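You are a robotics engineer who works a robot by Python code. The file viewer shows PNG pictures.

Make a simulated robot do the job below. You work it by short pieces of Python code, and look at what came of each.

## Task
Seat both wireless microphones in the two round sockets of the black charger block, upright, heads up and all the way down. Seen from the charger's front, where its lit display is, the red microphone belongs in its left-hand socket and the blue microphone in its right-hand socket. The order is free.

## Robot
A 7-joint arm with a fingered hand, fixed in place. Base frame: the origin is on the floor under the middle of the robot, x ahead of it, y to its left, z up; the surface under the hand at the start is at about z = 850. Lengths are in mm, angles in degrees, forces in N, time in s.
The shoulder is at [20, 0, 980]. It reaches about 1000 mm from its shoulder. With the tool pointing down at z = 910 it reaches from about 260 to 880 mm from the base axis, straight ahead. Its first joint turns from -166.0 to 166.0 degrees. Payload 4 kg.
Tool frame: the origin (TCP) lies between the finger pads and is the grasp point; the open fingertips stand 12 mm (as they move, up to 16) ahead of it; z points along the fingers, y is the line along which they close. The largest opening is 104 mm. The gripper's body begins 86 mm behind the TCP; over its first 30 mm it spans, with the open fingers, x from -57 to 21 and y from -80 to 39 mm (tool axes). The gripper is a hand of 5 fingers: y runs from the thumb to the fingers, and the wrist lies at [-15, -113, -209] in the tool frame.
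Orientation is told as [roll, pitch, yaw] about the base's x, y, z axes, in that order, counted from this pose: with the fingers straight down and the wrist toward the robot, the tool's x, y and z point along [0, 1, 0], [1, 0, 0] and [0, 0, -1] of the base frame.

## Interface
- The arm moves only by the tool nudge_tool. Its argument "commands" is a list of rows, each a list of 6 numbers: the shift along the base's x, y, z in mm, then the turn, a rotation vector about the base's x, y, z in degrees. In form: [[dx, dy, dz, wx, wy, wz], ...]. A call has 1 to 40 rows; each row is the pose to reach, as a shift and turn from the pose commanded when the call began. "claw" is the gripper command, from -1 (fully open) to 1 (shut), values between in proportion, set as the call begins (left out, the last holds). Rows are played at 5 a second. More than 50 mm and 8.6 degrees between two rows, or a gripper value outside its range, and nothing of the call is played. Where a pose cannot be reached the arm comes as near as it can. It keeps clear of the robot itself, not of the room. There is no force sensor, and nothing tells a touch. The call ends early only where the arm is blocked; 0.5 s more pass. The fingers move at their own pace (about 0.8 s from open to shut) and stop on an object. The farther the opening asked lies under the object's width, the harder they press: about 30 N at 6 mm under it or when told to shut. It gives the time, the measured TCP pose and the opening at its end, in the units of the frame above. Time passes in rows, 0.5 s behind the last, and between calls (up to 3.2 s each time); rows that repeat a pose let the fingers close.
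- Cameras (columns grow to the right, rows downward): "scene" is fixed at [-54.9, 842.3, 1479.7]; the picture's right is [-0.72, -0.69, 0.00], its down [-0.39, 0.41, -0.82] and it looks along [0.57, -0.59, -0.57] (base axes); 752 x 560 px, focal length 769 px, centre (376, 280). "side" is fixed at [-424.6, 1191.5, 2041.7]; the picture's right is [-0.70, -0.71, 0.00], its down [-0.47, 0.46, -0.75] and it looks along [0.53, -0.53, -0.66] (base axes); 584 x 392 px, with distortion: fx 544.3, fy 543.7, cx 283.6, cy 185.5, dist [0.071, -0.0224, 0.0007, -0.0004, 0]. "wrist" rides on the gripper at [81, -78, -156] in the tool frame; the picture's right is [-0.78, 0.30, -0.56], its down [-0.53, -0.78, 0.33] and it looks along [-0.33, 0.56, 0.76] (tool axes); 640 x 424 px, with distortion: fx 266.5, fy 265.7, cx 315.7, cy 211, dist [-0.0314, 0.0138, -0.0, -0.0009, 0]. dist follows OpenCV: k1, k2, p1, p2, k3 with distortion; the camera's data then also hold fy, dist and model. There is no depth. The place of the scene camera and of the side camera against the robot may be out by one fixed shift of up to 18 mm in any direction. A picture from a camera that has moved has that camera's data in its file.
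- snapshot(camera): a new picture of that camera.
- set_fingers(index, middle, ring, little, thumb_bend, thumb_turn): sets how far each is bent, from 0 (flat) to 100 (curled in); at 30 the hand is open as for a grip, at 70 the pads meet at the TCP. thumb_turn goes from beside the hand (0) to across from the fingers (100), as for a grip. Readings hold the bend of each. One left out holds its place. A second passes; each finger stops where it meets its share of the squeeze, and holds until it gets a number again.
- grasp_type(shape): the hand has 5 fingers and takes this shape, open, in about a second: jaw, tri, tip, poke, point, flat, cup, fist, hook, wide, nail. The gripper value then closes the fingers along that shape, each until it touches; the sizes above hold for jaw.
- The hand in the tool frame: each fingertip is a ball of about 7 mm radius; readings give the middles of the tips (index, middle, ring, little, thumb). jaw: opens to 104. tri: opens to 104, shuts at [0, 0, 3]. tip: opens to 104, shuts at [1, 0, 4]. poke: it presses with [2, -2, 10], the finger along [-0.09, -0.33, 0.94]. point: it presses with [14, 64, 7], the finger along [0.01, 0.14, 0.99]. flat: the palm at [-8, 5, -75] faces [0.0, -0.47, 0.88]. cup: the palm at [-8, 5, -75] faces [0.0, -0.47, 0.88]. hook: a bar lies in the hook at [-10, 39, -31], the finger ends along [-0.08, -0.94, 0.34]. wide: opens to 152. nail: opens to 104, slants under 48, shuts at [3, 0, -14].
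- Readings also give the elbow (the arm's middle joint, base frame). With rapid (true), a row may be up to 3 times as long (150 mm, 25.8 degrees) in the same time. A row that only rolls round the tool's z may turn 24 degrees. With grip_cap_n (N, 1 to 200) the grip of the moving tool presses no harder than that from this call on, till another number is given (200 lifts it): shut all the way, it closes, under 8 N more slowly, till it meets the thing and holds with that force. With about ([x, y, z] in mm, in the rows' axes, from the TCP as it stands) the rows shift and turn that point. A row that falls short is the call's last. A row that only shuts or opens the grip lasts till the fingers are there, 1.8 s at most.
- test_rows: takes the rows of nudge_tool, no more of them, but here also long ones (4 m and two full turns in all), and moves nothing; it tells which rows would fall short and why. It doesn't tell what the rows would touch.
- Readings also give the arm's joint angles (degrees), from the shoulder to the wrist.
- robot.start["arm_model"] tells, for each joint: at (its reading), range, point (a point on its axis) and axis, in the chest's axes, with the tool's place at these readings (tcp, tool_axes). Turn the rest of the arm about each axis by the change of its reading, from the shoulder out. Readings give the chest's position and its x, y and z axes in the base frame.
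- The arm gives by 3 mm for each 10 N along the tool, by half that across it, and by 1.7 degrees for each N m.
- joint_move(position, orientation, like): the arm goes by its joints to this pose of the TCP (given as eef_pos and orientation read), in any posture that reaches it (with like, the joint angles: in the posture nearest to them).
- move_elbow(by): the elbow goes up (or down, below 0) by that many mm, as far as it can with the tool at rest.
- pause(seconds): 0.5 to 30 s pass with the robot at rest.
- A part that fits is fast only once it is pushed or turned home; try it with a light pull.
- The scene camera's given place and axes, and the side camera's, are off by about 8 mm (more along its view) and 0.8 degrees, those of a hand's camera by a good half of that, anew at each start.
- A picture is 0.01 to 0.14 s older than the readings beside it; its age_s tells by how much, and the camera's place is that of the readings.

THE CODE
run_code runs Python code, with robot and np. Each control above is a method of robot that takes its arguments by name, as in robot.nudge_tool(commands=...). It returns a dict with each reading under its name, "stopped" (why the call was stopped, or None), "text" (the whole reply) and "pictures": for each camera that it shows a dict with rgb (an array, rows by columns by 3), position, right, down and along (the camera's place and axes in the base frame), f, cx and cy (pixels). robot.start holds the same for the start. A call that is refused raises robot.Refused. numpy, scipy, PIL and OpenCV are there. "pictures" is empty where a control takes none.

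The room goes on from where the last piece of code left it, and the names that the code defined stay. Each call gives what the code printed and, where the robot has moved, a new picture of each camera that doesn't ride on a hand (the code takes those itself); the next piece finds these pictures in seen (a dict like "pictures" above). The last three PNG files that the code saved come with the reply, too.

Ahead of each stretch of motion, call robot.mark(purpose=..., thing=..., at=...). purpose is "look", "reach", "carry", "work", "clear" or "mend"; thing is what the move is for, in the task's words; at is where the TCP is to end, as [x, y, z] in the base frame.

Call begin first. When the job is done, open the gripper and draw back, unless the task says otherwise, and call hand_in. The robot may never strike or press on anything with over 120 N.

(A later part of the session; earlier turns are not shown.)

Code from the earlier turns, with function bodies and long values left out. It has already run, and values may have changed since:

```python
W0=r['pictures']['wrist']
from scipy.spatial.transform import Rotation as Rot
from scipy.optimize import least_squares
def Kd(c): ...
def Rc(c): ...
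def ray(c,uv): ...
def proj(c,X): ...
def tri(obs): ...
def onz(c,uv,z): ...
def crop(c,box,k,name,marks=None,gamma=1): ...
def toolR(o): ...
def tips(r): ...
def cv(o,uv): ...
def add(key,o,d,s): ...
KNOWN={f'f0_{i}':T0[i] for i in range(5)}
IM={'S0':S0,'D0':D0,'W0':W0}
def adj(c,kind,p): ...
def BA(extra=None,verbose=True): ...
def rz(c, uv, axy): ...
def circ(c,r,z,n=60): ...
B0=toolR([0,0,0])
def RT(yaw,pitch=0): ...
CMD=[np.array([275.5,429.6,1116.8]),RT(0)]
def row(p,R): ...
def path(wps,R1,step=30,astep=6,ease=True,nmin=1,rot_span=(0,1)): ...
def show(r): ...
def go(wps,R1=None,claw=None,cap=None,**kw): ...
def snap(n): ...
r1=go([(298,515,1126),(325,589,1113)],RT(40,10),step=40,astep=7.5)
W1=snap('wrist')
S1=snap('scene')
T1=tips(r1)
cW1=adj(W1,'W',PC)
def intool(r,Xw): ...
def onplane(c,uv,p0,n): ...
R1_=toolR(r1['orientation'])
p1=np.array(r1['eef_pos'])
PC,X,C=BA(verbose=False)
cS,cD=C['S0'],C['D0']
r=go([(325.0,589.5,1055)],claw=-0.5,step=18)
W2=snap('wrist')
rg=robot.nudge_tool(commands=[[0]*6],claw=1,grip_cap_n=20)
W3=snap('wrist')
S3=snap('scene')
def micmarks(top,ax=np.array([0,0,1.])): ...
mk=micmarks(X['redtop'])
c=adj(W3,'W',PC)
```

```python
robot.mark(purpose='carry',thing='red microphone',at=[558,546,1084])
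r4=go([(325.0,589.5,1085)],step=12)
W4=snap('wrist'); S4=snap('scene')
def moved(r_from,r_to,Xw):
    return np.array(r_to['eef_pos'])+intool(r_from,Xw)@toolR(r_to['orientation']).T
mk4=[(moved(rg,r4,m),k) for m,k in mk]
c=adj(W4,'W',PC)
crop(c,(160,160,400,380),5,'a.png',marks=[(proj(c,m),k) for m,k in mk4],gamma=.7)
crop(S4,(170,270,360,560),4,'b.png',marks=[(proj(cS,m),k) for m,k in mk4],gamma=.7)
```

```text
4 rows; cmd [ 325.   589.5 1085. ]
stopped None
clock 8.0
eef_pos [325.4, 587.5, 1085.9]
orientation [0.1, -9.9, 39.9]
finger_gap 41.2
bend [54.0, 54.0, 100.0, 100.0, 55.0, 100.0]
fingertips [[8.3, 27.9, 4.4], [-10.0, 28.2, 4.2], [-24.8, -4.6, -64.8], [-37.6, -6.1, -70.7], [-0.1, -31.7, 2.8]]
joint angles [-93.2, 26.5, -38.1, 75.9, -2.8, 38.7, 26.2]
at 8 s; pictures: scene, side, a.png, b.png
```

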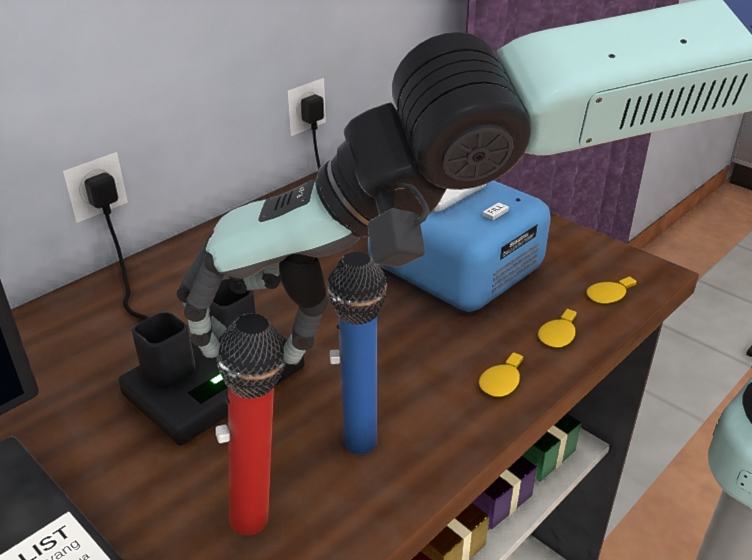

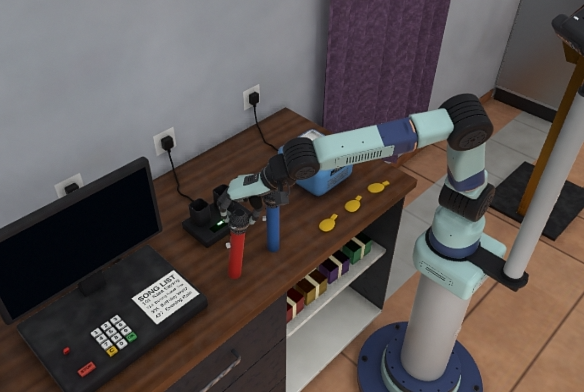

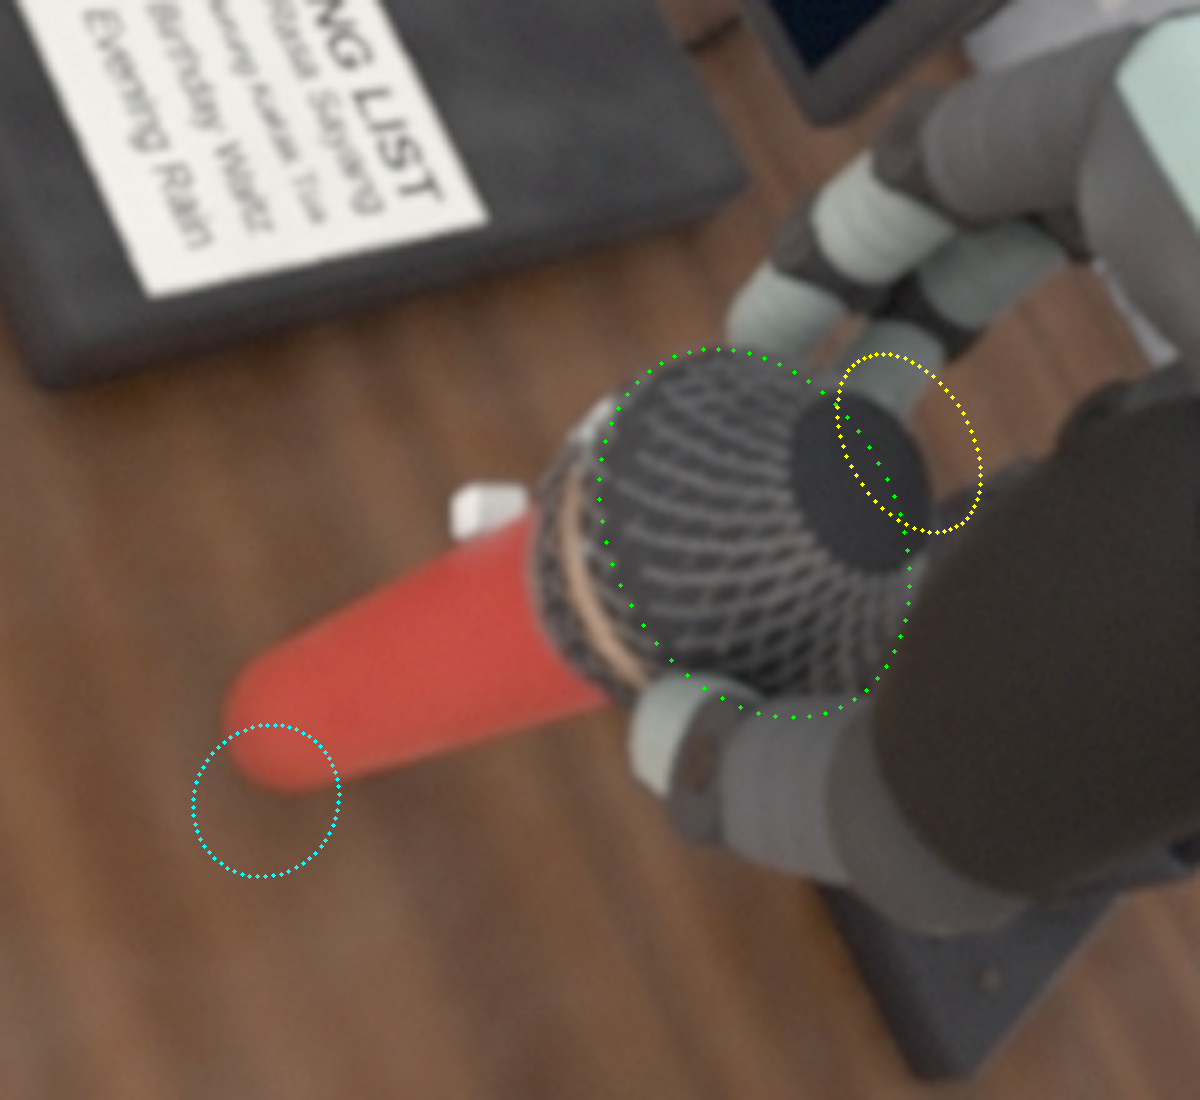

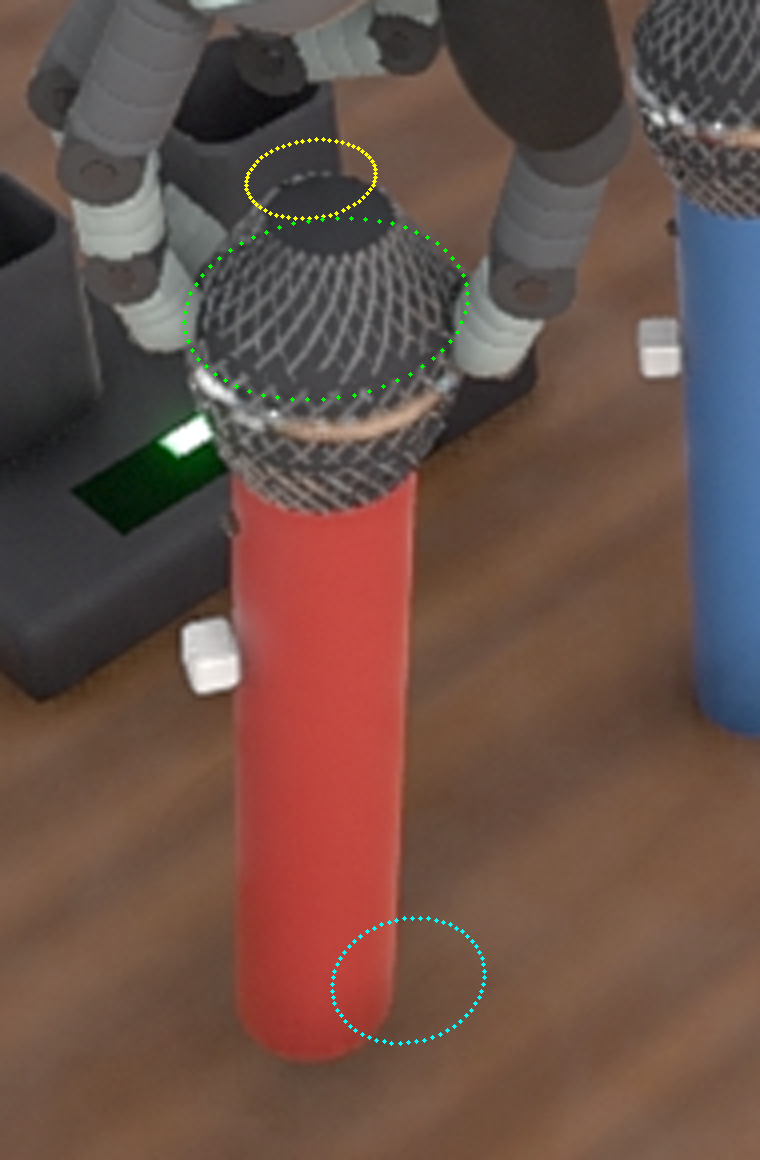

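```python
from scipy.ndimage import map_coordinates, gaussian_filter
def colscore(rgb,col):
    a=rgb.astype(float)+4; s=a.sum(2)
    return (a[...,0]-a[...,1])/s if col=='red' else (a[...,2]-a[...,0])/s
def edges(c,top,ax,col,zs,R=17.5,w=7):
    sc=gaussian_filter(colscore(c['rgb'],col),.6); out=[]
    for z in zs:
        p=top-ax*z; v=p-c['position']; n=np.cross(ax,v); n/=np.linalg.norm(n)
        for sg in (1,-1):
            t=np.linspace(-w,w,57); uv=proj(c,p+np.outer(sg*(R+t),n))
            pr=map_coordinates(sc,[uv[:,1],uv[:,0]],order=1,mode='nearest')
            hi,lo=pr[:6].mean(),pr[-6:].mean()
            if hi-lo<.08: continue
            i=np.argmax(pr<(hi+lo)/2)
            if i==0: continue
            f=(pr[i-1]-(hi+lo)/2)/(pr[i-1]-pr[i]); out.append(uv[i-1]+f*(uv[i]-uv[i-1]))
    return out
def fitmic(cams,tops,top,ax,col,zs=np.arange(85,225,6.),its=3,w=7):
    # cams: corrected cameras; tops: [(cam,uv)] middle of the head's flat top
    x=np.r_[top,ax[:2]/ax[2],np.zeros(len(cams))]
    for it in range(its):
        a=np.r_[x[3:5],1];a/=np.linalg.norm(a)
        E=[[ray(c,uv) for uv in edges(c,x[:3],a,col,zs,w=w)] for c in cams]
        def res(x):
            a=np.r_[x[3:5],1];a/=np.linalg.norm(a); r=[]
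            for j,e in enumerate(E):
                for o,v in e:
                    n=np.cross(a,v);n/=np.linalg.norm(n); r.append((abs((o-x[:3])@n)-17.5-x[5+j])/.6)
                r.append(x[5+j]/1.)
            for c,uv in tops:
                o,v=ray(c,uv); d=x[:3]-o; r+=list((d-(d@v)*v)/.3)
            return np.array(r)
        s=least_squares(res,x,loss='soft_l1'); x=s.x
    a=np.r_[x[3:5],1];a/=np.linalg.norm(a)
    print('top',x[:3],'lean x,y deg',np.degrees(np.arctan(x[3:5])).round(2),'bottom',x[:3]-234*a,'dr',x[5:],'n',[len(e) for e in E],'rms',np.sqrt(np.mean(s.fun**2)).round(2))
    return x[:3],a
W5=snap('wrist'); S5=snap('scene')
for A,B_,nm in ((S4,S5,'scene'),(W4,W5,'wrist')):
    for I in (A,B_):
        m=colscore(I['rgb'],'red')>.35; m[:200]=0; m[:,330:]=0; m[:,:150]=0
        print(nm,m.sum(),np.argwhere(m).mean(0).round(2).tolist())
c5w=adj(W5,'W',PC); c5s=adj(S5,'S',PC)
tp=[(c5w,cv((160,160,5),(860,484))),(c5s,cv((170,270,4),(335,214)))]
t0=tri(tp); print(t0)
ax0=np.array([-.1,-.1,1]);ax0/=np.linalg.norm(ax0)
top,ax=fitmic([c5w,c5s],tp,t0[0],ax0,'red')
print('tool',intool(r4,top-31*ax),(ax@toolR(r4['orientation'])).round(3).tolist())
mk5=micmarks(top,ax)+[(tips(r4),(255,0,0))]
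crop(c5w,(160,160,400,380),5,'a.png',marks=[(proj(c5w,m),k) for m,k in mk5],gamma=.7)
crop(c5s,(175,280,325,410),8,'b.png',marks=[(proj(cS,m),k) for m,k in mk5],gamma=.7)
crop(S3,(175,300,325,430),8,'c.png',gamma=.7)
```

```text
scene 5243 [462.42, 249.6]
scene 5237 [462.39, 249.64]
wrist 2036 [294.37, 240.03]
wrist 2030 [294.34, 240.06]
(array([ 320.7,  586.7, 1106.4]), [0.1, 0.1])
top [ 321.5  586.6 1105.8] lean x,y deg [-4.8 -4.3] bottom [340.9 604.2 873.2] dr [ 0.3 -0.3] n [46, 48] rms 0.81
tool [[ 1.9 -2.  10.8]] [-0.003, 0.061, -0.998]
at 8 s; pictures: a.png, b.png, c.png
```

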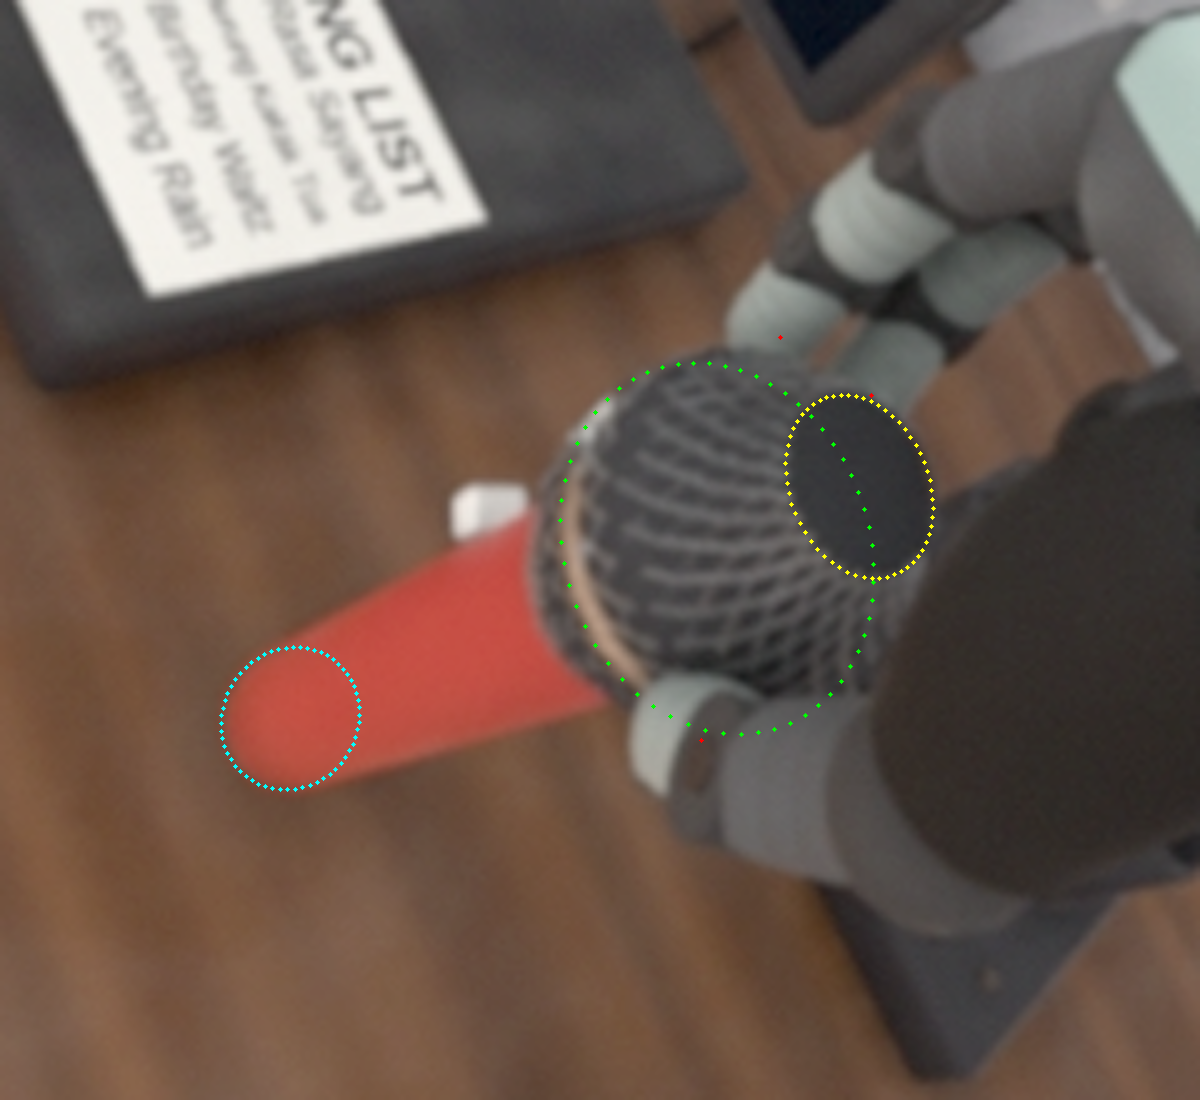

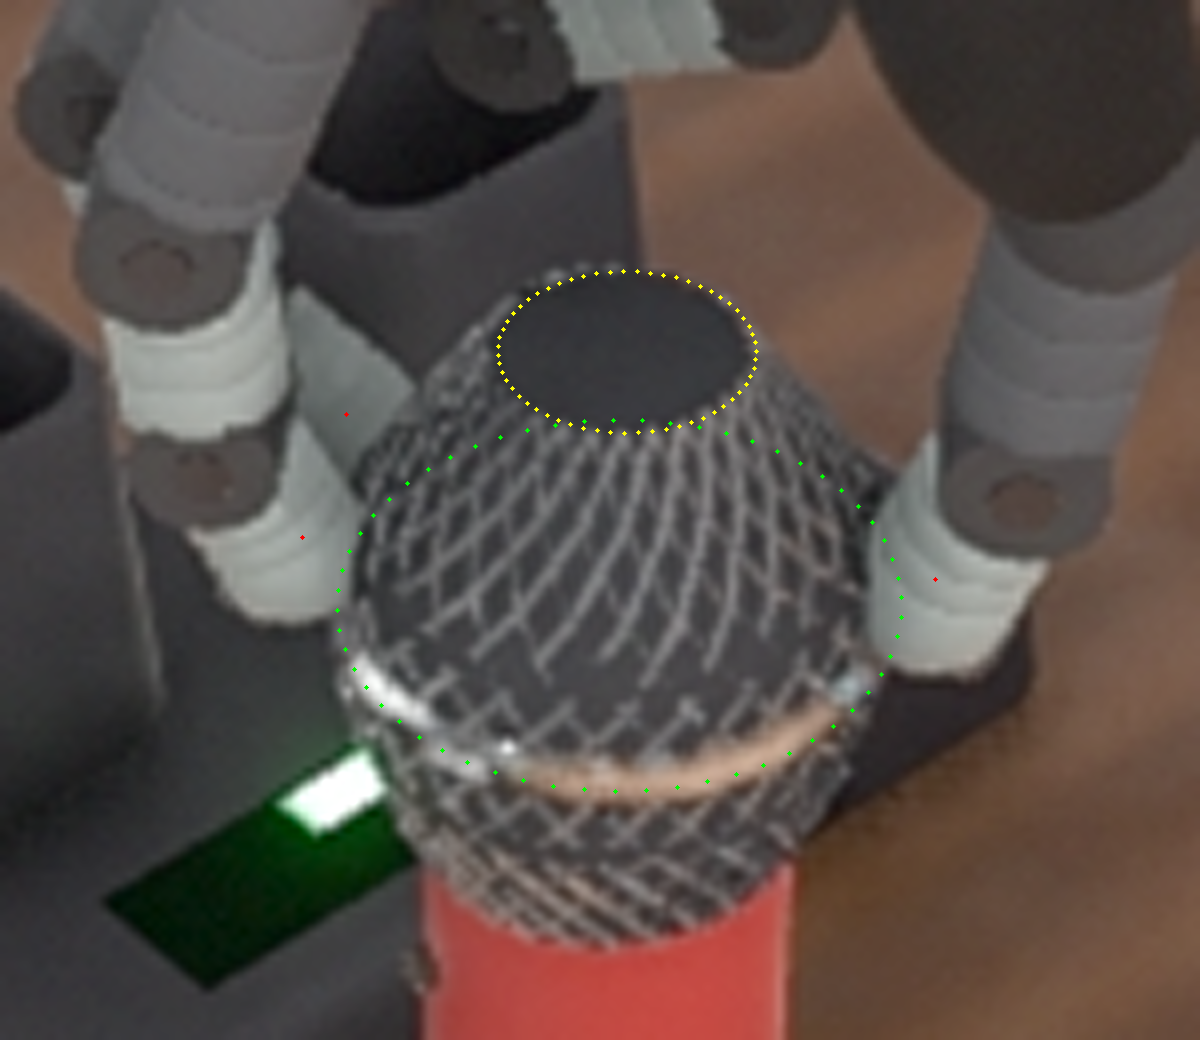

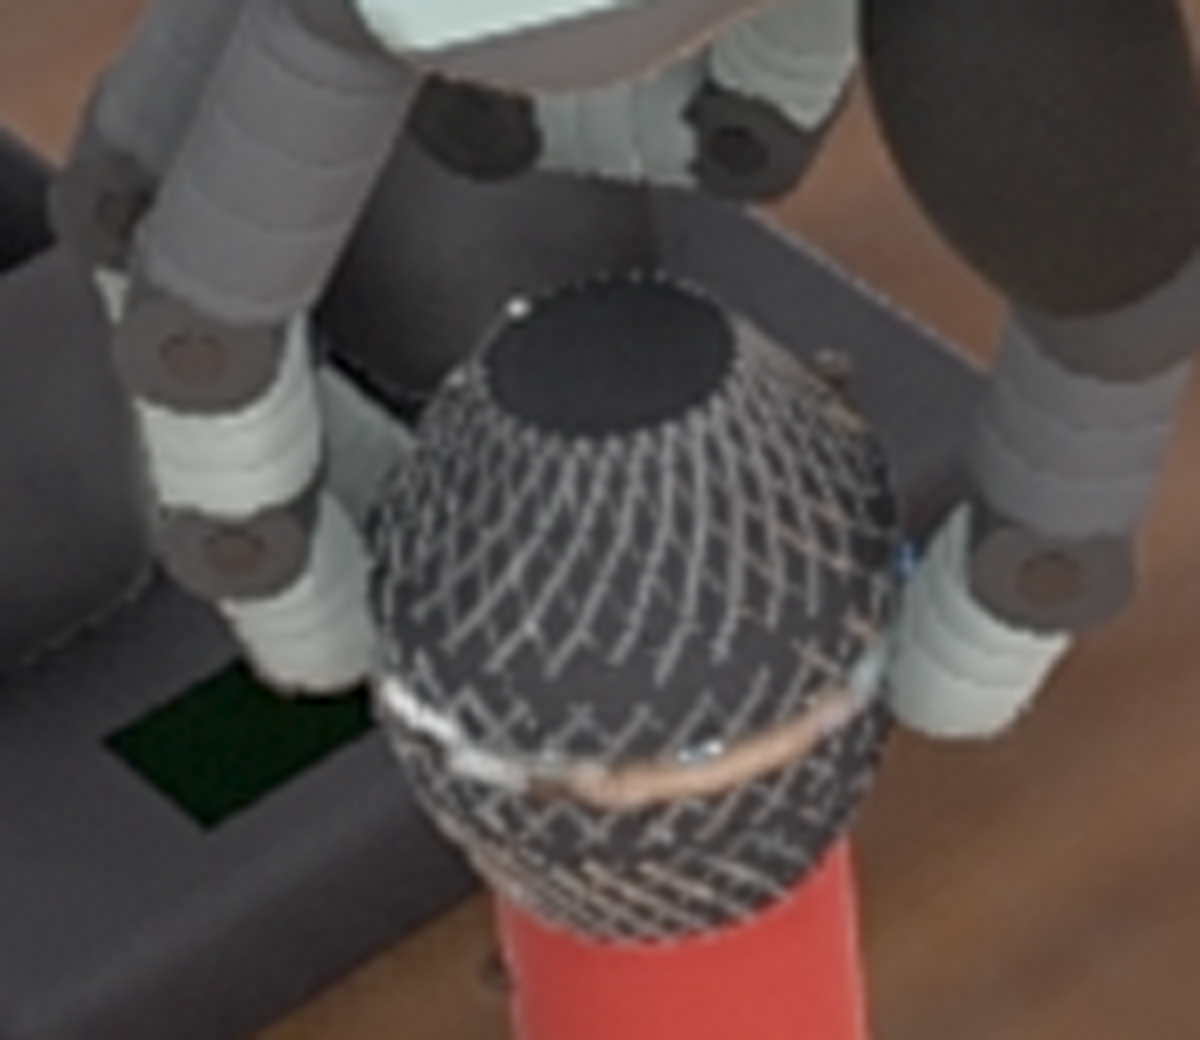

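```python
for nm,rr,w in (('0',robot.start,W0),('1',r1,W1),('2',r,W2),('3',rg,W3),('4',r4,W4),('5',r4,W5)):
    print(nm,rr['eef_pos'],intool(rr,w['position']),(np.array(w['along'])@toolR(rr['orientation'])).round(3).tolist(),w['position'],w['age_s'])
AM=robot.start['arm_model']
def fk(q):
    p=np.array(AM['tcp'],float); R=np.array(AM['tool_axes']).T
    for i in range(6,-1,-1):
        a=np.array(AM['axis'][i]);a/=np.linalg.norm(a); Q=Rot.from_rotvec(a*np.radians(q[i]-AM['at'][i])).as_matrix(); o=np.array(AM['point'][i])
        p=o+Q@(p-o); R=Q@R
    return p+[0,0,980],R
for rr in (robot.start,r1,r,rg,r4): print(fk(rr['joint angles'])[0],rr['eef_pos'],rr['chest position'])
Rk=Rot.align_vectors([[0,0,1.]],[ax])[0].as_matrix()
Rn=Rk@CMD[1]; print(Rot.from_matrix(Rn@B0.T).as_euler('xyz',degrees=True))
print(np.array([323,588.5,1085.5])+Rk@(CMD[0]-top))
```

```text
0 [275.5, 429.3, 1116.5] [[  81.4  -77.2 -156.5]] [-0.334, 0.555, 0.762] [ 198.3  511.  1272.9] 0.1
1 [323.3, 589.8, 1113.4] [[  80.5  -76.5 -154.4]] [-0.334, 0.556, 0.761] [ 193.5  586.4 1252.4] 0.082
2 [324.7, 589.2, 1057.9] [[  79.6  -78.3 -154.6]] [-0.333, 0.556, 0.761] [ 193.9  584.  1196.6] 0.099
3 [324.7, 589.0, 1057.7] [[  80.3  -78.3 -154.3]] [-0.335, 0.556, 0.76] [ 194.   584.1 1196.6] 0.107
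4 [325.4, 587.5, 1085.9] [[  82.2  -76.6 -154.9]] [-0.336, 0.555, 0.761] [ 194.5  584.9 1225.5] 0.096
5 [325.4, 587.5, 1085.9] [[  82.2  -76.6 -154.9]] [-0.336, 0.555, 0.761] [ 194.5  584.9 1225.5] 0.096
[ 275.6  429.8 1117.4] [275.5, 429.3, 1116.5] [-1.3, 1.0, 979.7]
[ 324.5  589.7 1112.9] [323.3, 589.8, 1113.4] [-1.3, 1.0, 979.7]
[ 325.5  588.5 1056.8] [324.7, 589.2, 1057.9] [-1.3, 1.0, 979.7]
[ 325.3  588.4 1056.9] [324.7, 589.0, 1057.7] [-1.3, 1.0, 979.7]
[ 324.4  589.1 1087. ] [325.4, 587.5, 1085.9] [-1.3, 1.0, 979.7]
[-0.2 -3.6 40. ]
[ 324.8  589.9 1064.4]
at 8 s; pictures: none, as the robot has not moved
```

```python
robot.mark(purpose='mend',thing='red microphone',at=[325,590,1063])
r6=go([(324.8,589.9,1062.8)],RT(40,3.6),step=6,astep=3,rot_span=(0,.65))
W6=snap('wrist'); S6=snap('scene')
cw=adj(W6,'W',PC); cs=adj(S6,'S',PC)
def discfit(c,top,ax,rad=12):
    # the head's flat top is smooth; find its middle by the ring of texture round it
    g=c['rgb'].astype(float).mean(2); g=gaussian_filter(g,.5)
    R=Rot.align_vectors([ax],[[0,0,1.]])[0].as_matrix(); o=np.zeros(2)
    ins=np.vstack([proj(c,top+circ(o,r_,0,40)@R.T) for r_ in (9.5,10.5,11.2)]); out=np.vstack([proj(c,top+circ(o,r_,-1,60)@R.T) for r_ in (12.8,13.6)])
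    best=None
    for du in np.arange(-8,8.1,.25):
        for dv in np.arange(-8,8.1,.25):
            a=map_coordinates(g,[ins[:,1]+dv,ins[:,0]+du],order=1); b=map_coordinates(g,[out[:,1]+dv,out[:,0]+du],order=1)
            s=np.clip(b-np.median(a),-15,15).mean()-2*np.abs(a-np.median(a)).mean()
            if best is None or s>best[0]: best=(s,du,dv)
    return proj(c,top)[0]+best[1:]
def measure(cw,cs,top,ax,col,**kw):
    tp=[(c,discfit(c,top,ax)) for c in (cw,cs)]; print('tops',[t[1] for t in tp],tri(tp))
    return fitmic([cw,cs],tp,tri(tp)[0],ax,col,**kw)
Z=np.array([0,0,1.])
top,ax=measure(cw,cs,np.array([323,588.5,1085.7]),Z,'red')
mk=micmarks(top,ax)
crop(cw,(160,160,400,380),5,'a.png',marks=[(proj(cw,m),k) for m,k in mk],gamma=.7)
crop(cs,(170,270,360,560),4,'b.png',marks=[(proj(cs,m),k) for m,k in mk],gamma=.7)
```

```text
6 rows; cmd [ 324.8  589.9 1062.8]
stopped None
clock 9.5
eef_pos [326.0, 590.2, 1065.2]
orientation [0.0, -3.6, 39.8]
finger_gap 41.2
bend [54.0, 54.0, 100.0, 100.0, 55.0, 100.0]
fingertips [[8.3, 27.9, 4.4], [-10.0, 28.2, 4.2], [-24.8, -4.6, -64.8], [-37.6, -6.1, -70.7], [-0.1, -31.7, 2.8]]
joint angles [-88.5, 29.3, -34.4, 72.2, 1.4, 44.6, 22.8]
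tops [array([332.5, 255.7]), array([249.7, 344.6])] (array([ 323.1,  590.7, 1086.5]), [0.0, 0.0])
top [ 323.2  590.7 1086.4] lean x,y deg [0.1 0.1] bottom [323.  590.5 852.4] dr [ 0.4 -0.2] n [46, 48] rms 0.63
at 10 s; pictures: scene, side, a.png, b.png
```

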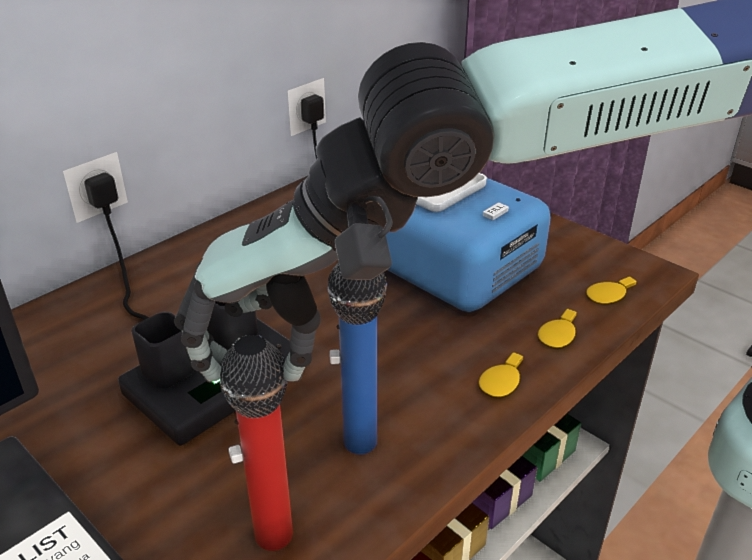

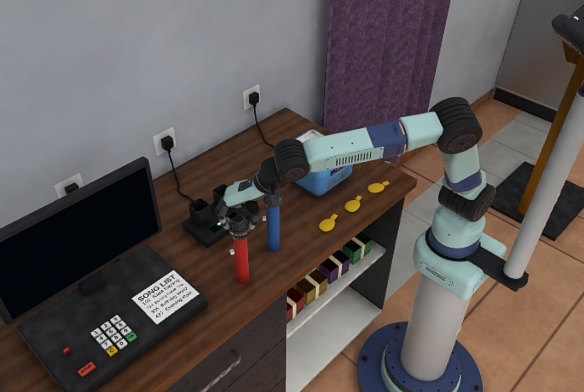

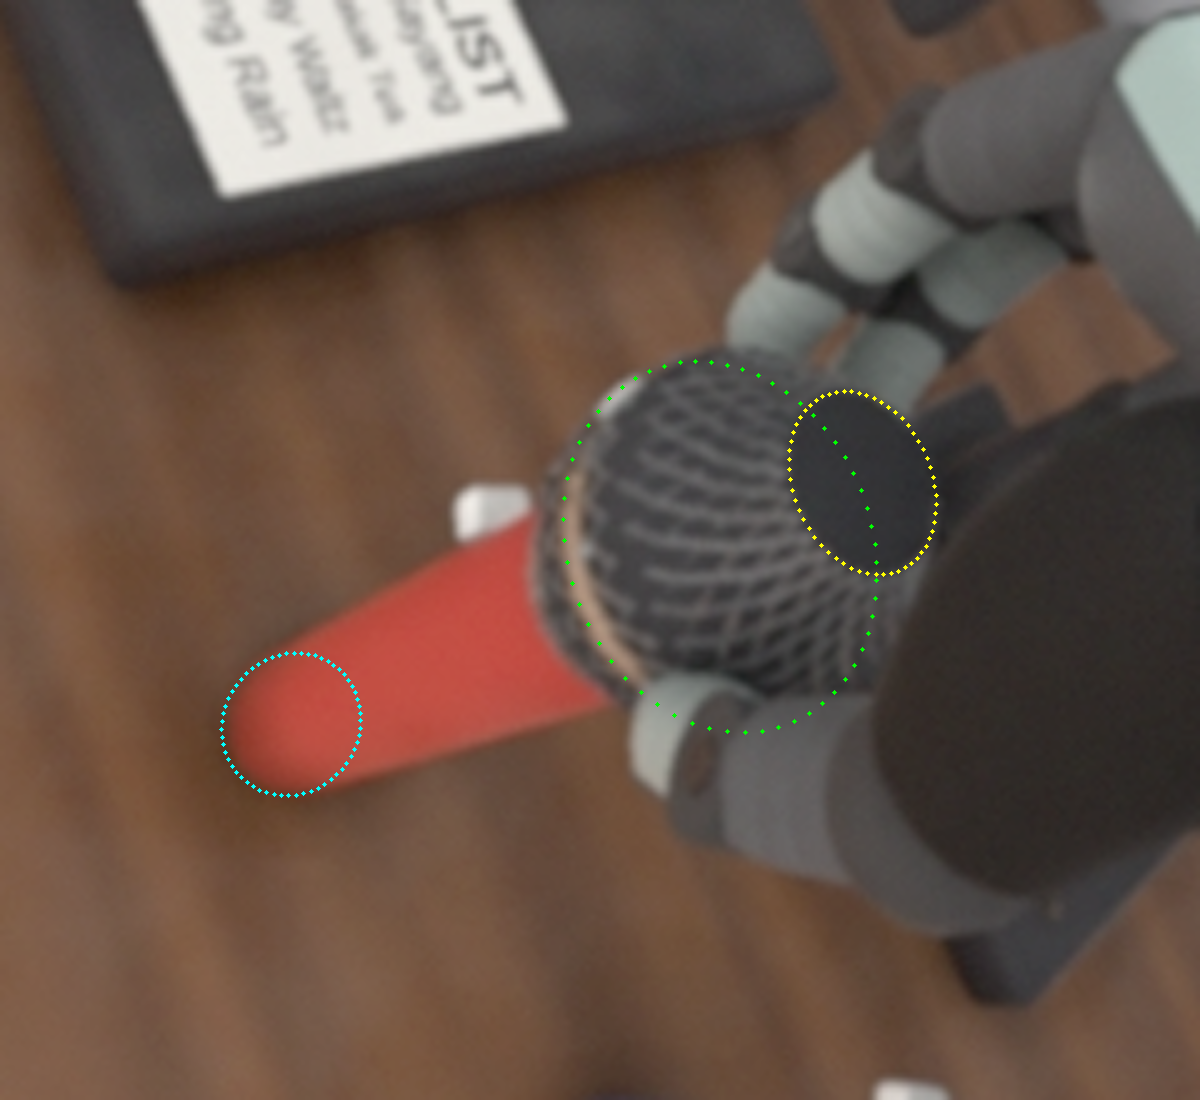

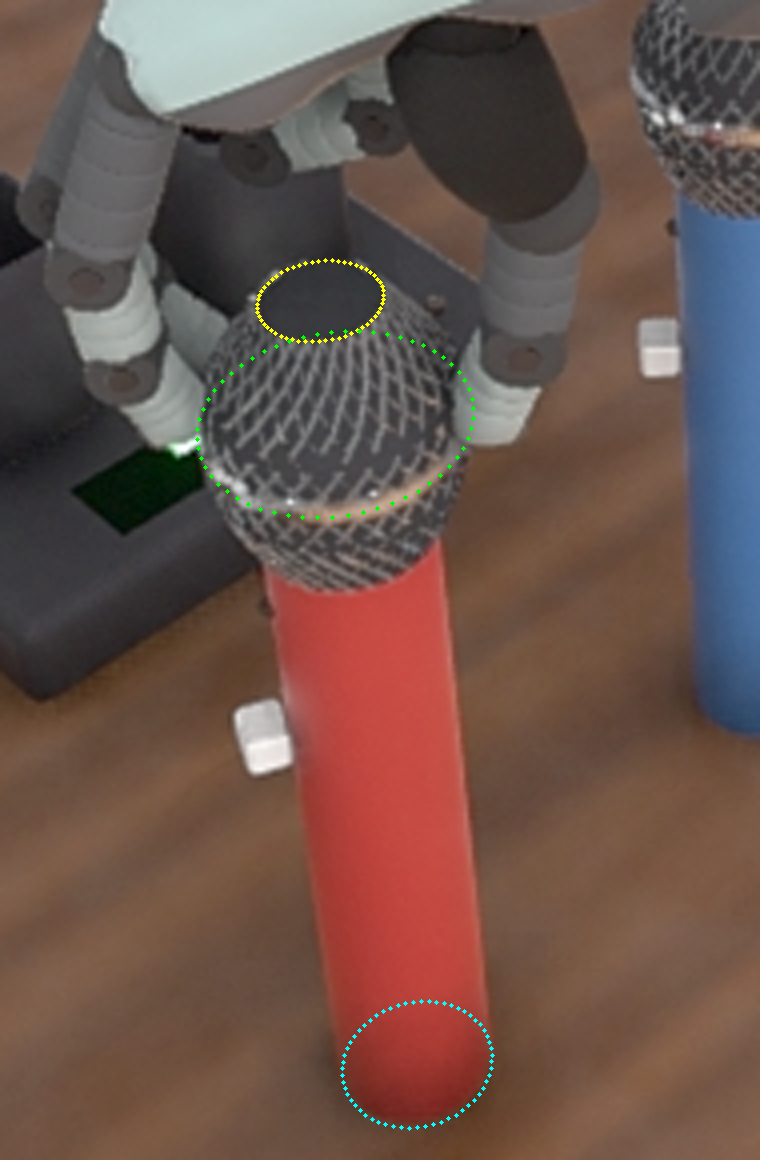

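```python
robot.mark(purpose='mend',thing='red microphone',at=[324,591,1045])
tgt=np.array([324.0,591.2,1044.5])
rows=[[0]*6]*2+path([tgt],CMD[1],step=8)
r7=robot.nudge_tool(commands=rows,claw=-0.3); CMD[0]=tgt; show(r7)
W7=snap('wrist'); S7=snap('scene')
cw=adj(W7,'W',PC); cs=adj(S7,'S',PC)
top,ax=measure(cw,cs,top,Z,'red')
print('band in tool',intool(r7,top-31*ax))
mk=micmarks(top,ax)
crop(cw,(160,160,400,380),5,'a.png',marks=[(proj(cw,m),k) for m,k in mk],gamma=.7)
crop(cs,(175,300,335,440),7,'b.png',marks=[(proj(cs,m),k) for m,k in mk],gamma=.7)
```

```text
stopped None
clock 11.8
eef_pos [323.7, 591.8, 1046.2]
orientation [0.0, -3.6, 39.8]
finger_gap 69.0
bend [44.0, 44.0, 95.0, 96.0, 43.0, 99.0]
fingertips [[9.2, 40.8, 4.1], [-9.2, 41.6, 4.4], [-25.1, -7.1, -56.0], [-37.2, -8.2, -62.3], [0.9, -42.1, 2.9]]
joint angles [-88.8, 29.9, -34.2, 74.4, 1.2, 42.0, 23.5]
tops [array([358.6, 248.5]), array([249.4, 343.2])] (array([ 327.2,  588.1, 1084.1]), [0.1, 0.1])
top [ 327.   588.2 1084.3] lean x,y deg [ 0.7 -0.4] bottom [324.2 589.7 850.3] dr [ 0.5 -0.1] n [47, 48] rms 0.63
band in tool [[-4.5  0.5 -7.1]]
at 12 s; pictures: scene, side, a.png, b.png
```

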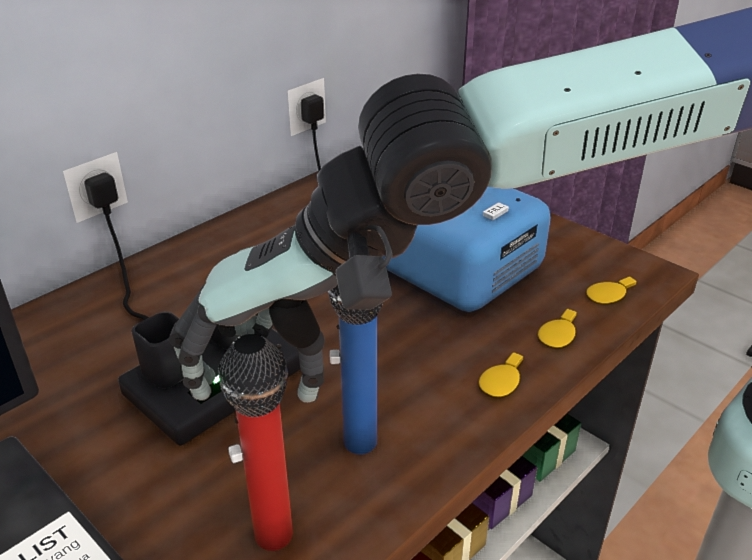

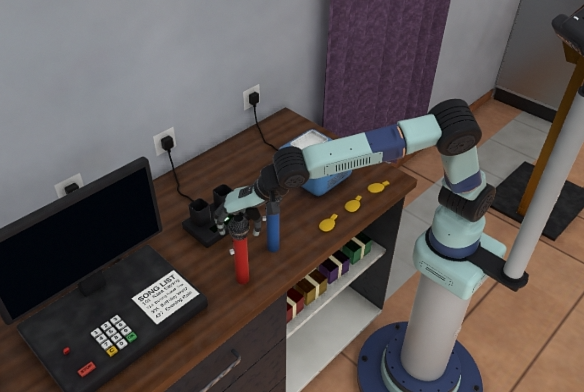

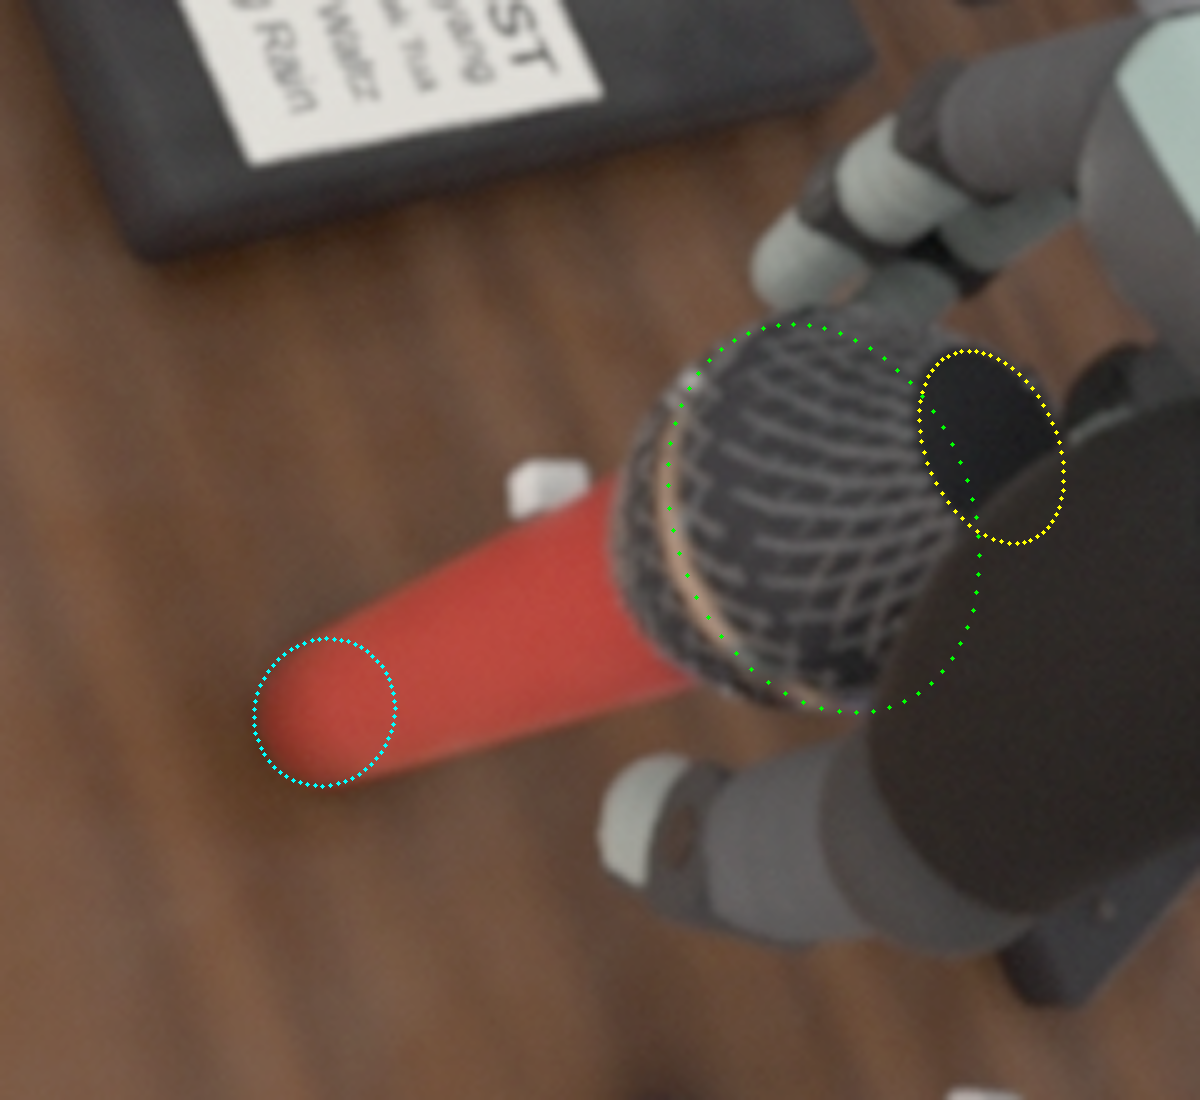

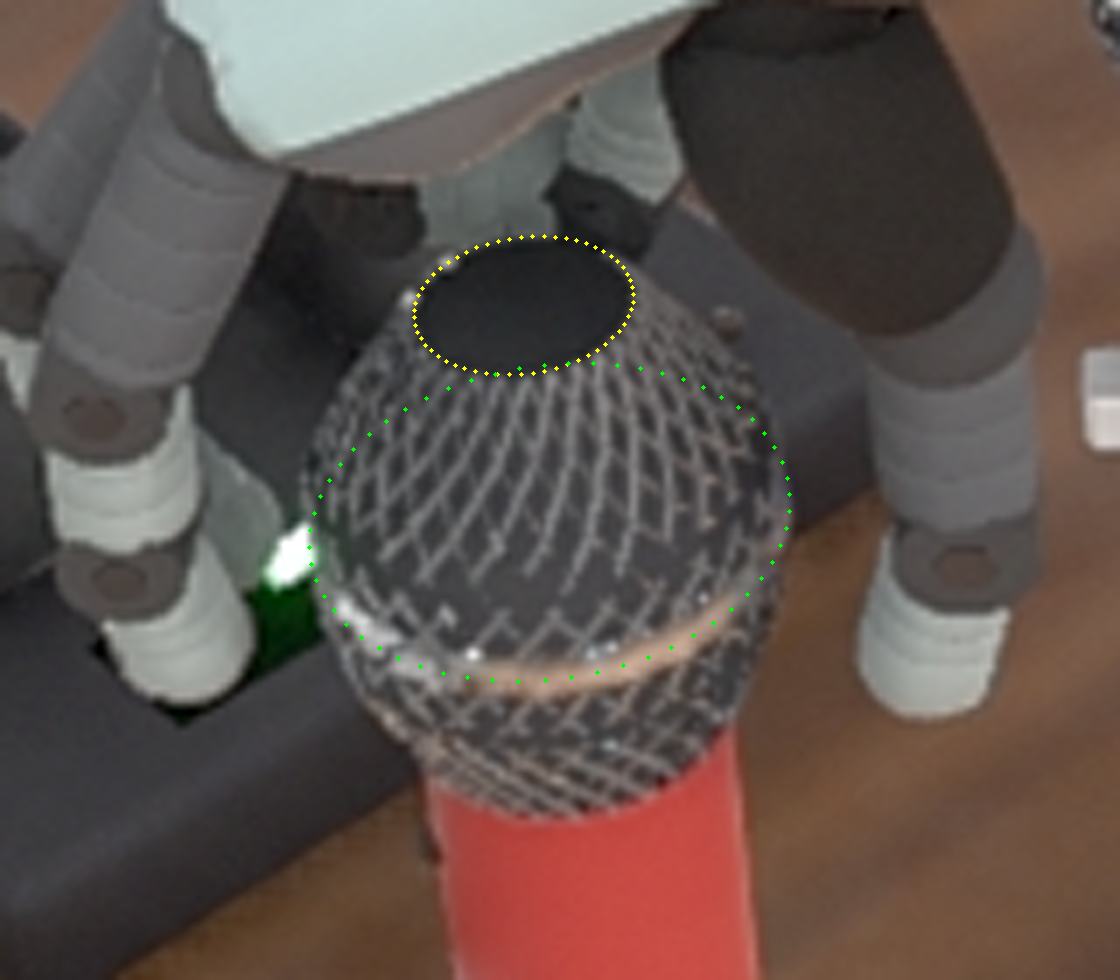

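```python
rg=robot.nudge_tool(commands=[[0]*6],claw=1,grip_cap_n=18); show(rg)
S8=snap('scene')
robot.mark(purpose='carry',thing='red microphone',at=[558,546,1075])
r9=go([(324.0,591.2,1068)],step=9)
W9=snap('wrist'); S9=snap('scene')
cw=adj(W9,'W',PC); cs=adj(S9,'S',PC)
def measure(cw,cs,top,ax,col,usew=False,**kw):
    tp=[(c,discfit(c,top,ax)) for c in ((cs,cw) if usew else (cs,))]
    o,v=ray(*tp[0]); t0=o+((top-o)@v)*v
    return fitmic([cw,cs],tp,t0,ax,col,**kw)
top,ax=measure(cw,cs,np.array([324.5,590,1106.]),Z,'red',w=9)
print('band in tool',intool(r9,top-31*ax))
mk=micmarks(top,ax)
crop(cw,(160,160,400,380),5,'a.png',marks=[(proj(cw,m),k) for m,k in mk],gamma=.7)
crop(cs,(170,270,360,560),4,'b.png',marks=[(proj(cs,m),k) for m,k in mk],gamma=.7)
```

```text
stopped None
clock 14.5
eef_pos [323.9, 591.8, 1046.7]
orientation [0.0, -3.6, 39.8]
finger_gap 39.7
bend [56.0, 55.0, 100.0, 100.0, 55.0, 100.0]
fingertips [[9.1, 25.0, 3.4], [-9.9, 26.6, 3.8], [-25.3, -4.7, -64.4], [-36.8, -6.6, -72.2], [0.1, -31.0, 2.7]]
joint angles [-88.8, 29.9, -34.2, 74.3, 1.2, 42.0, 23.5]
4 rows; cmd [ 324.   591.2 1068. ]
stopped None
clock 16.6
eef_pos [324.2, 590.3, 1069.5]
orientation [0.0, -3.6, 39.8]
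finger_gap 39.7
bend [56.0, 55.0, 100.0, 100.0, 55.0, 100.0]
fingertips [[9.1, 25.0, 3.4], [-9.9, 26.6, 3.8], [-23.9, -3.3, -66.1], [-36.8, -6.6, -72.2], [0.1, -31.0, 2.7]]
joint angles [-88.3, 29.2, -34.0, 71.7, 1.0, 45.1, 23.1]
top [ 324.7  587.3 1109.9] lean x,y deg [ 0.4 -0.6] bottom [323.2 589.7 875.9] dr [ 0.4 -0.2] n [47, 48] rms 0.86
band in tool [[-2.2 -0.9 -9.5]]
at 17 s; pictures: scene, side, a.png, b.png
```

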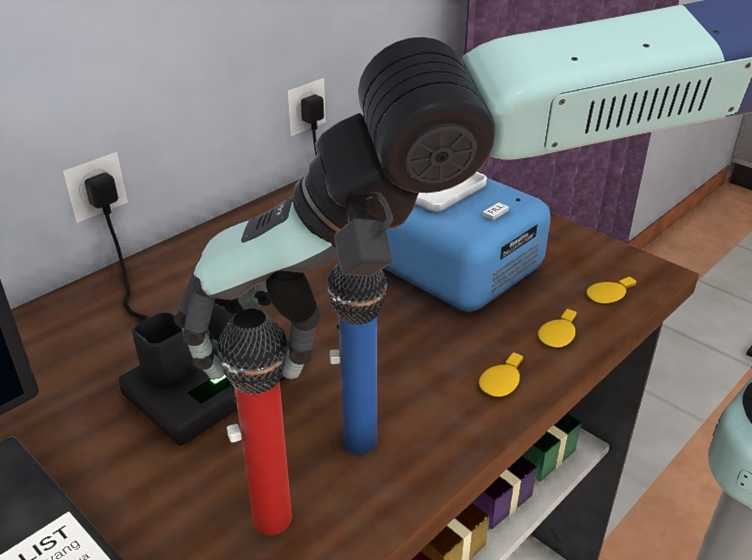

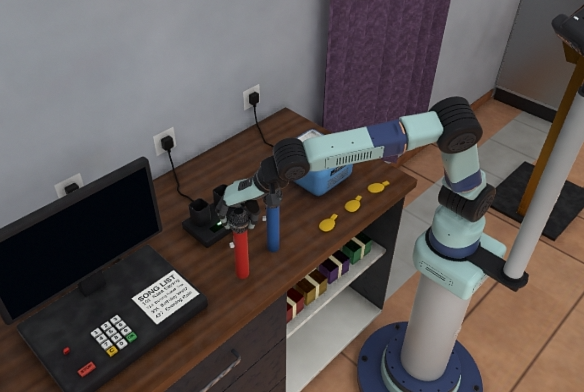

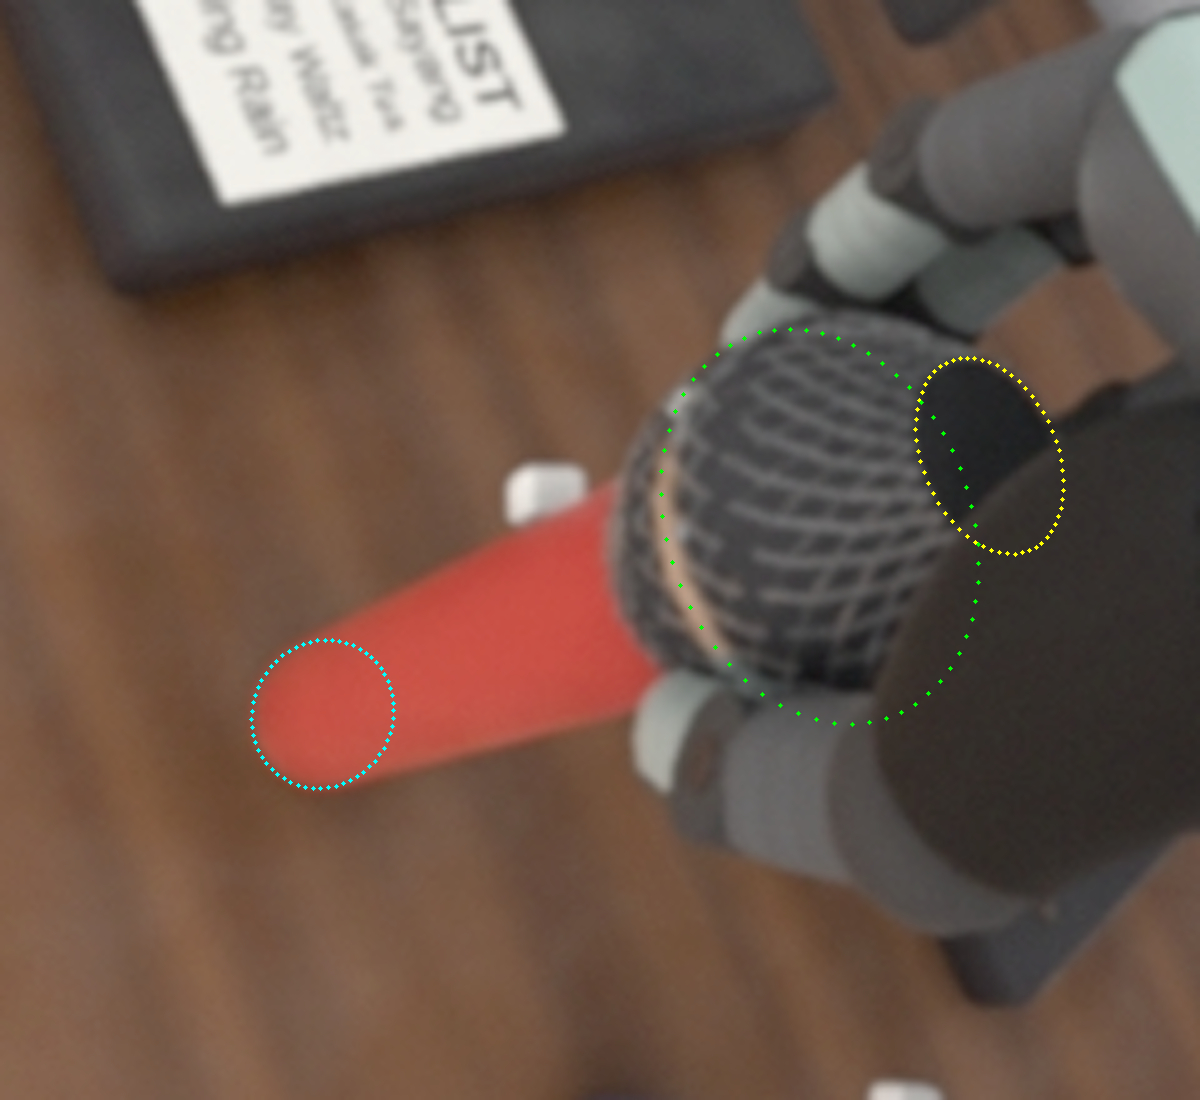

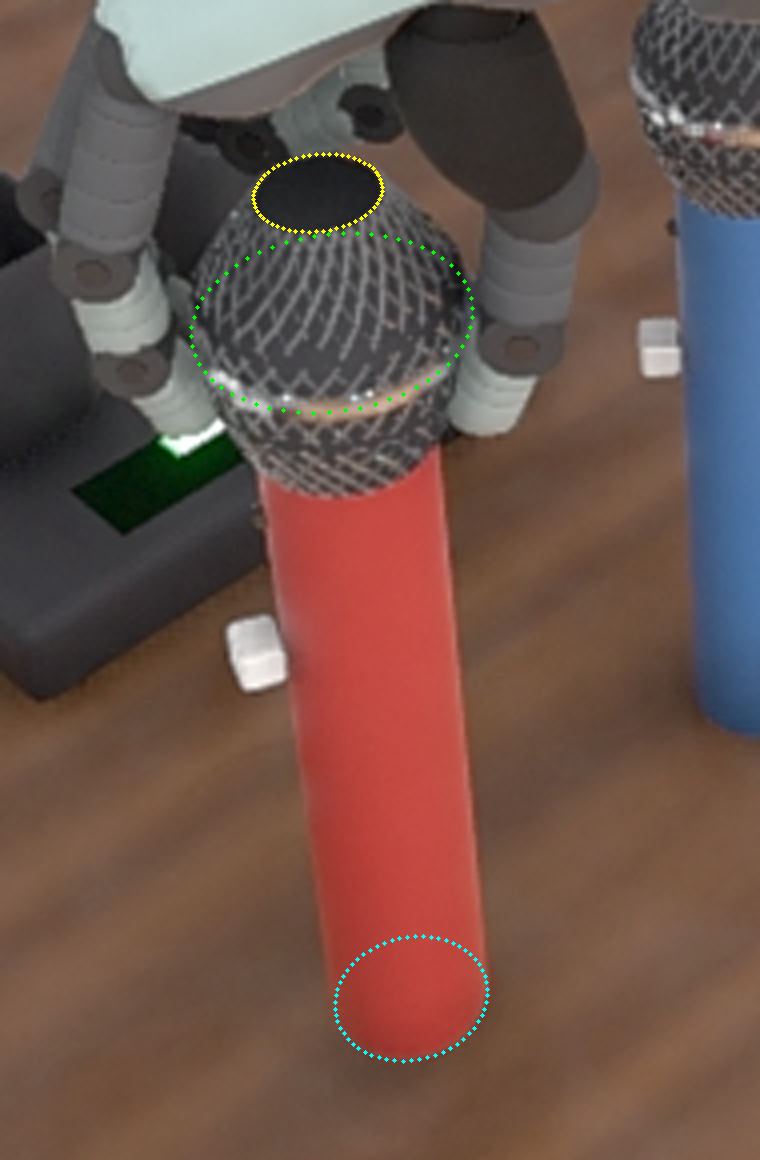

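```python
wps=[(350,586,1120),(420,573,1153),(500,558,1157),(558.5,547.3,1152)]
rows=path(wps,CMD[1],step=32)
t=robot.test_rows(commands=rows)['text']; print(t)
if t.startswith('every row'):
    r10=go(wps,step=32)
    W10=snap('wrist'); S10=snap('scene'); D10=snap('side')
    cw=adj(W10,'W',PC); cs=adj(S10,'S',PC)
    top,ax=measure(cw,cs,moved(r9,r10,top)[0],Z,'red',w=9)
    print('band in tool',intool(r10,top-31*ax))
    mk=micmarks(top,ax)+[(circ(X[k],21.5,X[k][2]),(255,0,255)) for k in 'LR']
    crop(cw,(160,220,340,400),6,'a.png',marks=[(proj(cw,m),k) for m,k in mk],gamma=.6)
    crop(cs,(70,90,290,420),4,'b.png',marks=[(proj(cs,m),k) for m,k in mk],gamma=.7)
```

```text
every row is in reach
fingertips at the last pose, as now bent (base frame): [[572.0, 571.0, 1150.0], [586.0, 557.0, 1150.0], [568.0, 523.0, 1218.0], [574.0, 513.0, 1223.0], [535.0, 528.0, 1147.0]]
14 rows; cmd [ 558.5  547.3 1152. ]
stopped None
clock 19.8
eef_pos [557.6, 549.5, 1151.8]
orientation [0.0, -3.6, 39.9]
finger_gap 39.2
bend [56.0, 55.0, 100.0, 100.0, 55.0, 100.0]
fingertips [[9.1, 25.0, 3.4], [-9.7, 27.4, 4.1], [-23.9, -3.3, -66.1], [-36.8, -6.6, -72.2], [0.0, -30.1, 3.2]]
joint angles [-51.1, 48.3, -24.0, 24.7, 18.0, 68.0, 1.0]
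top [ 563.2  544.2 1191.4] lean x,y deg [ 1.3 -0.9] bottom [557.8 547.9 957.5] dr [ 0.8 -0.2] n [46, 48] rms 1.12
band in tool [[-6.8  1.2 -8.6]]
at 20 s; pictures: scene, side, a.png, b.png
```

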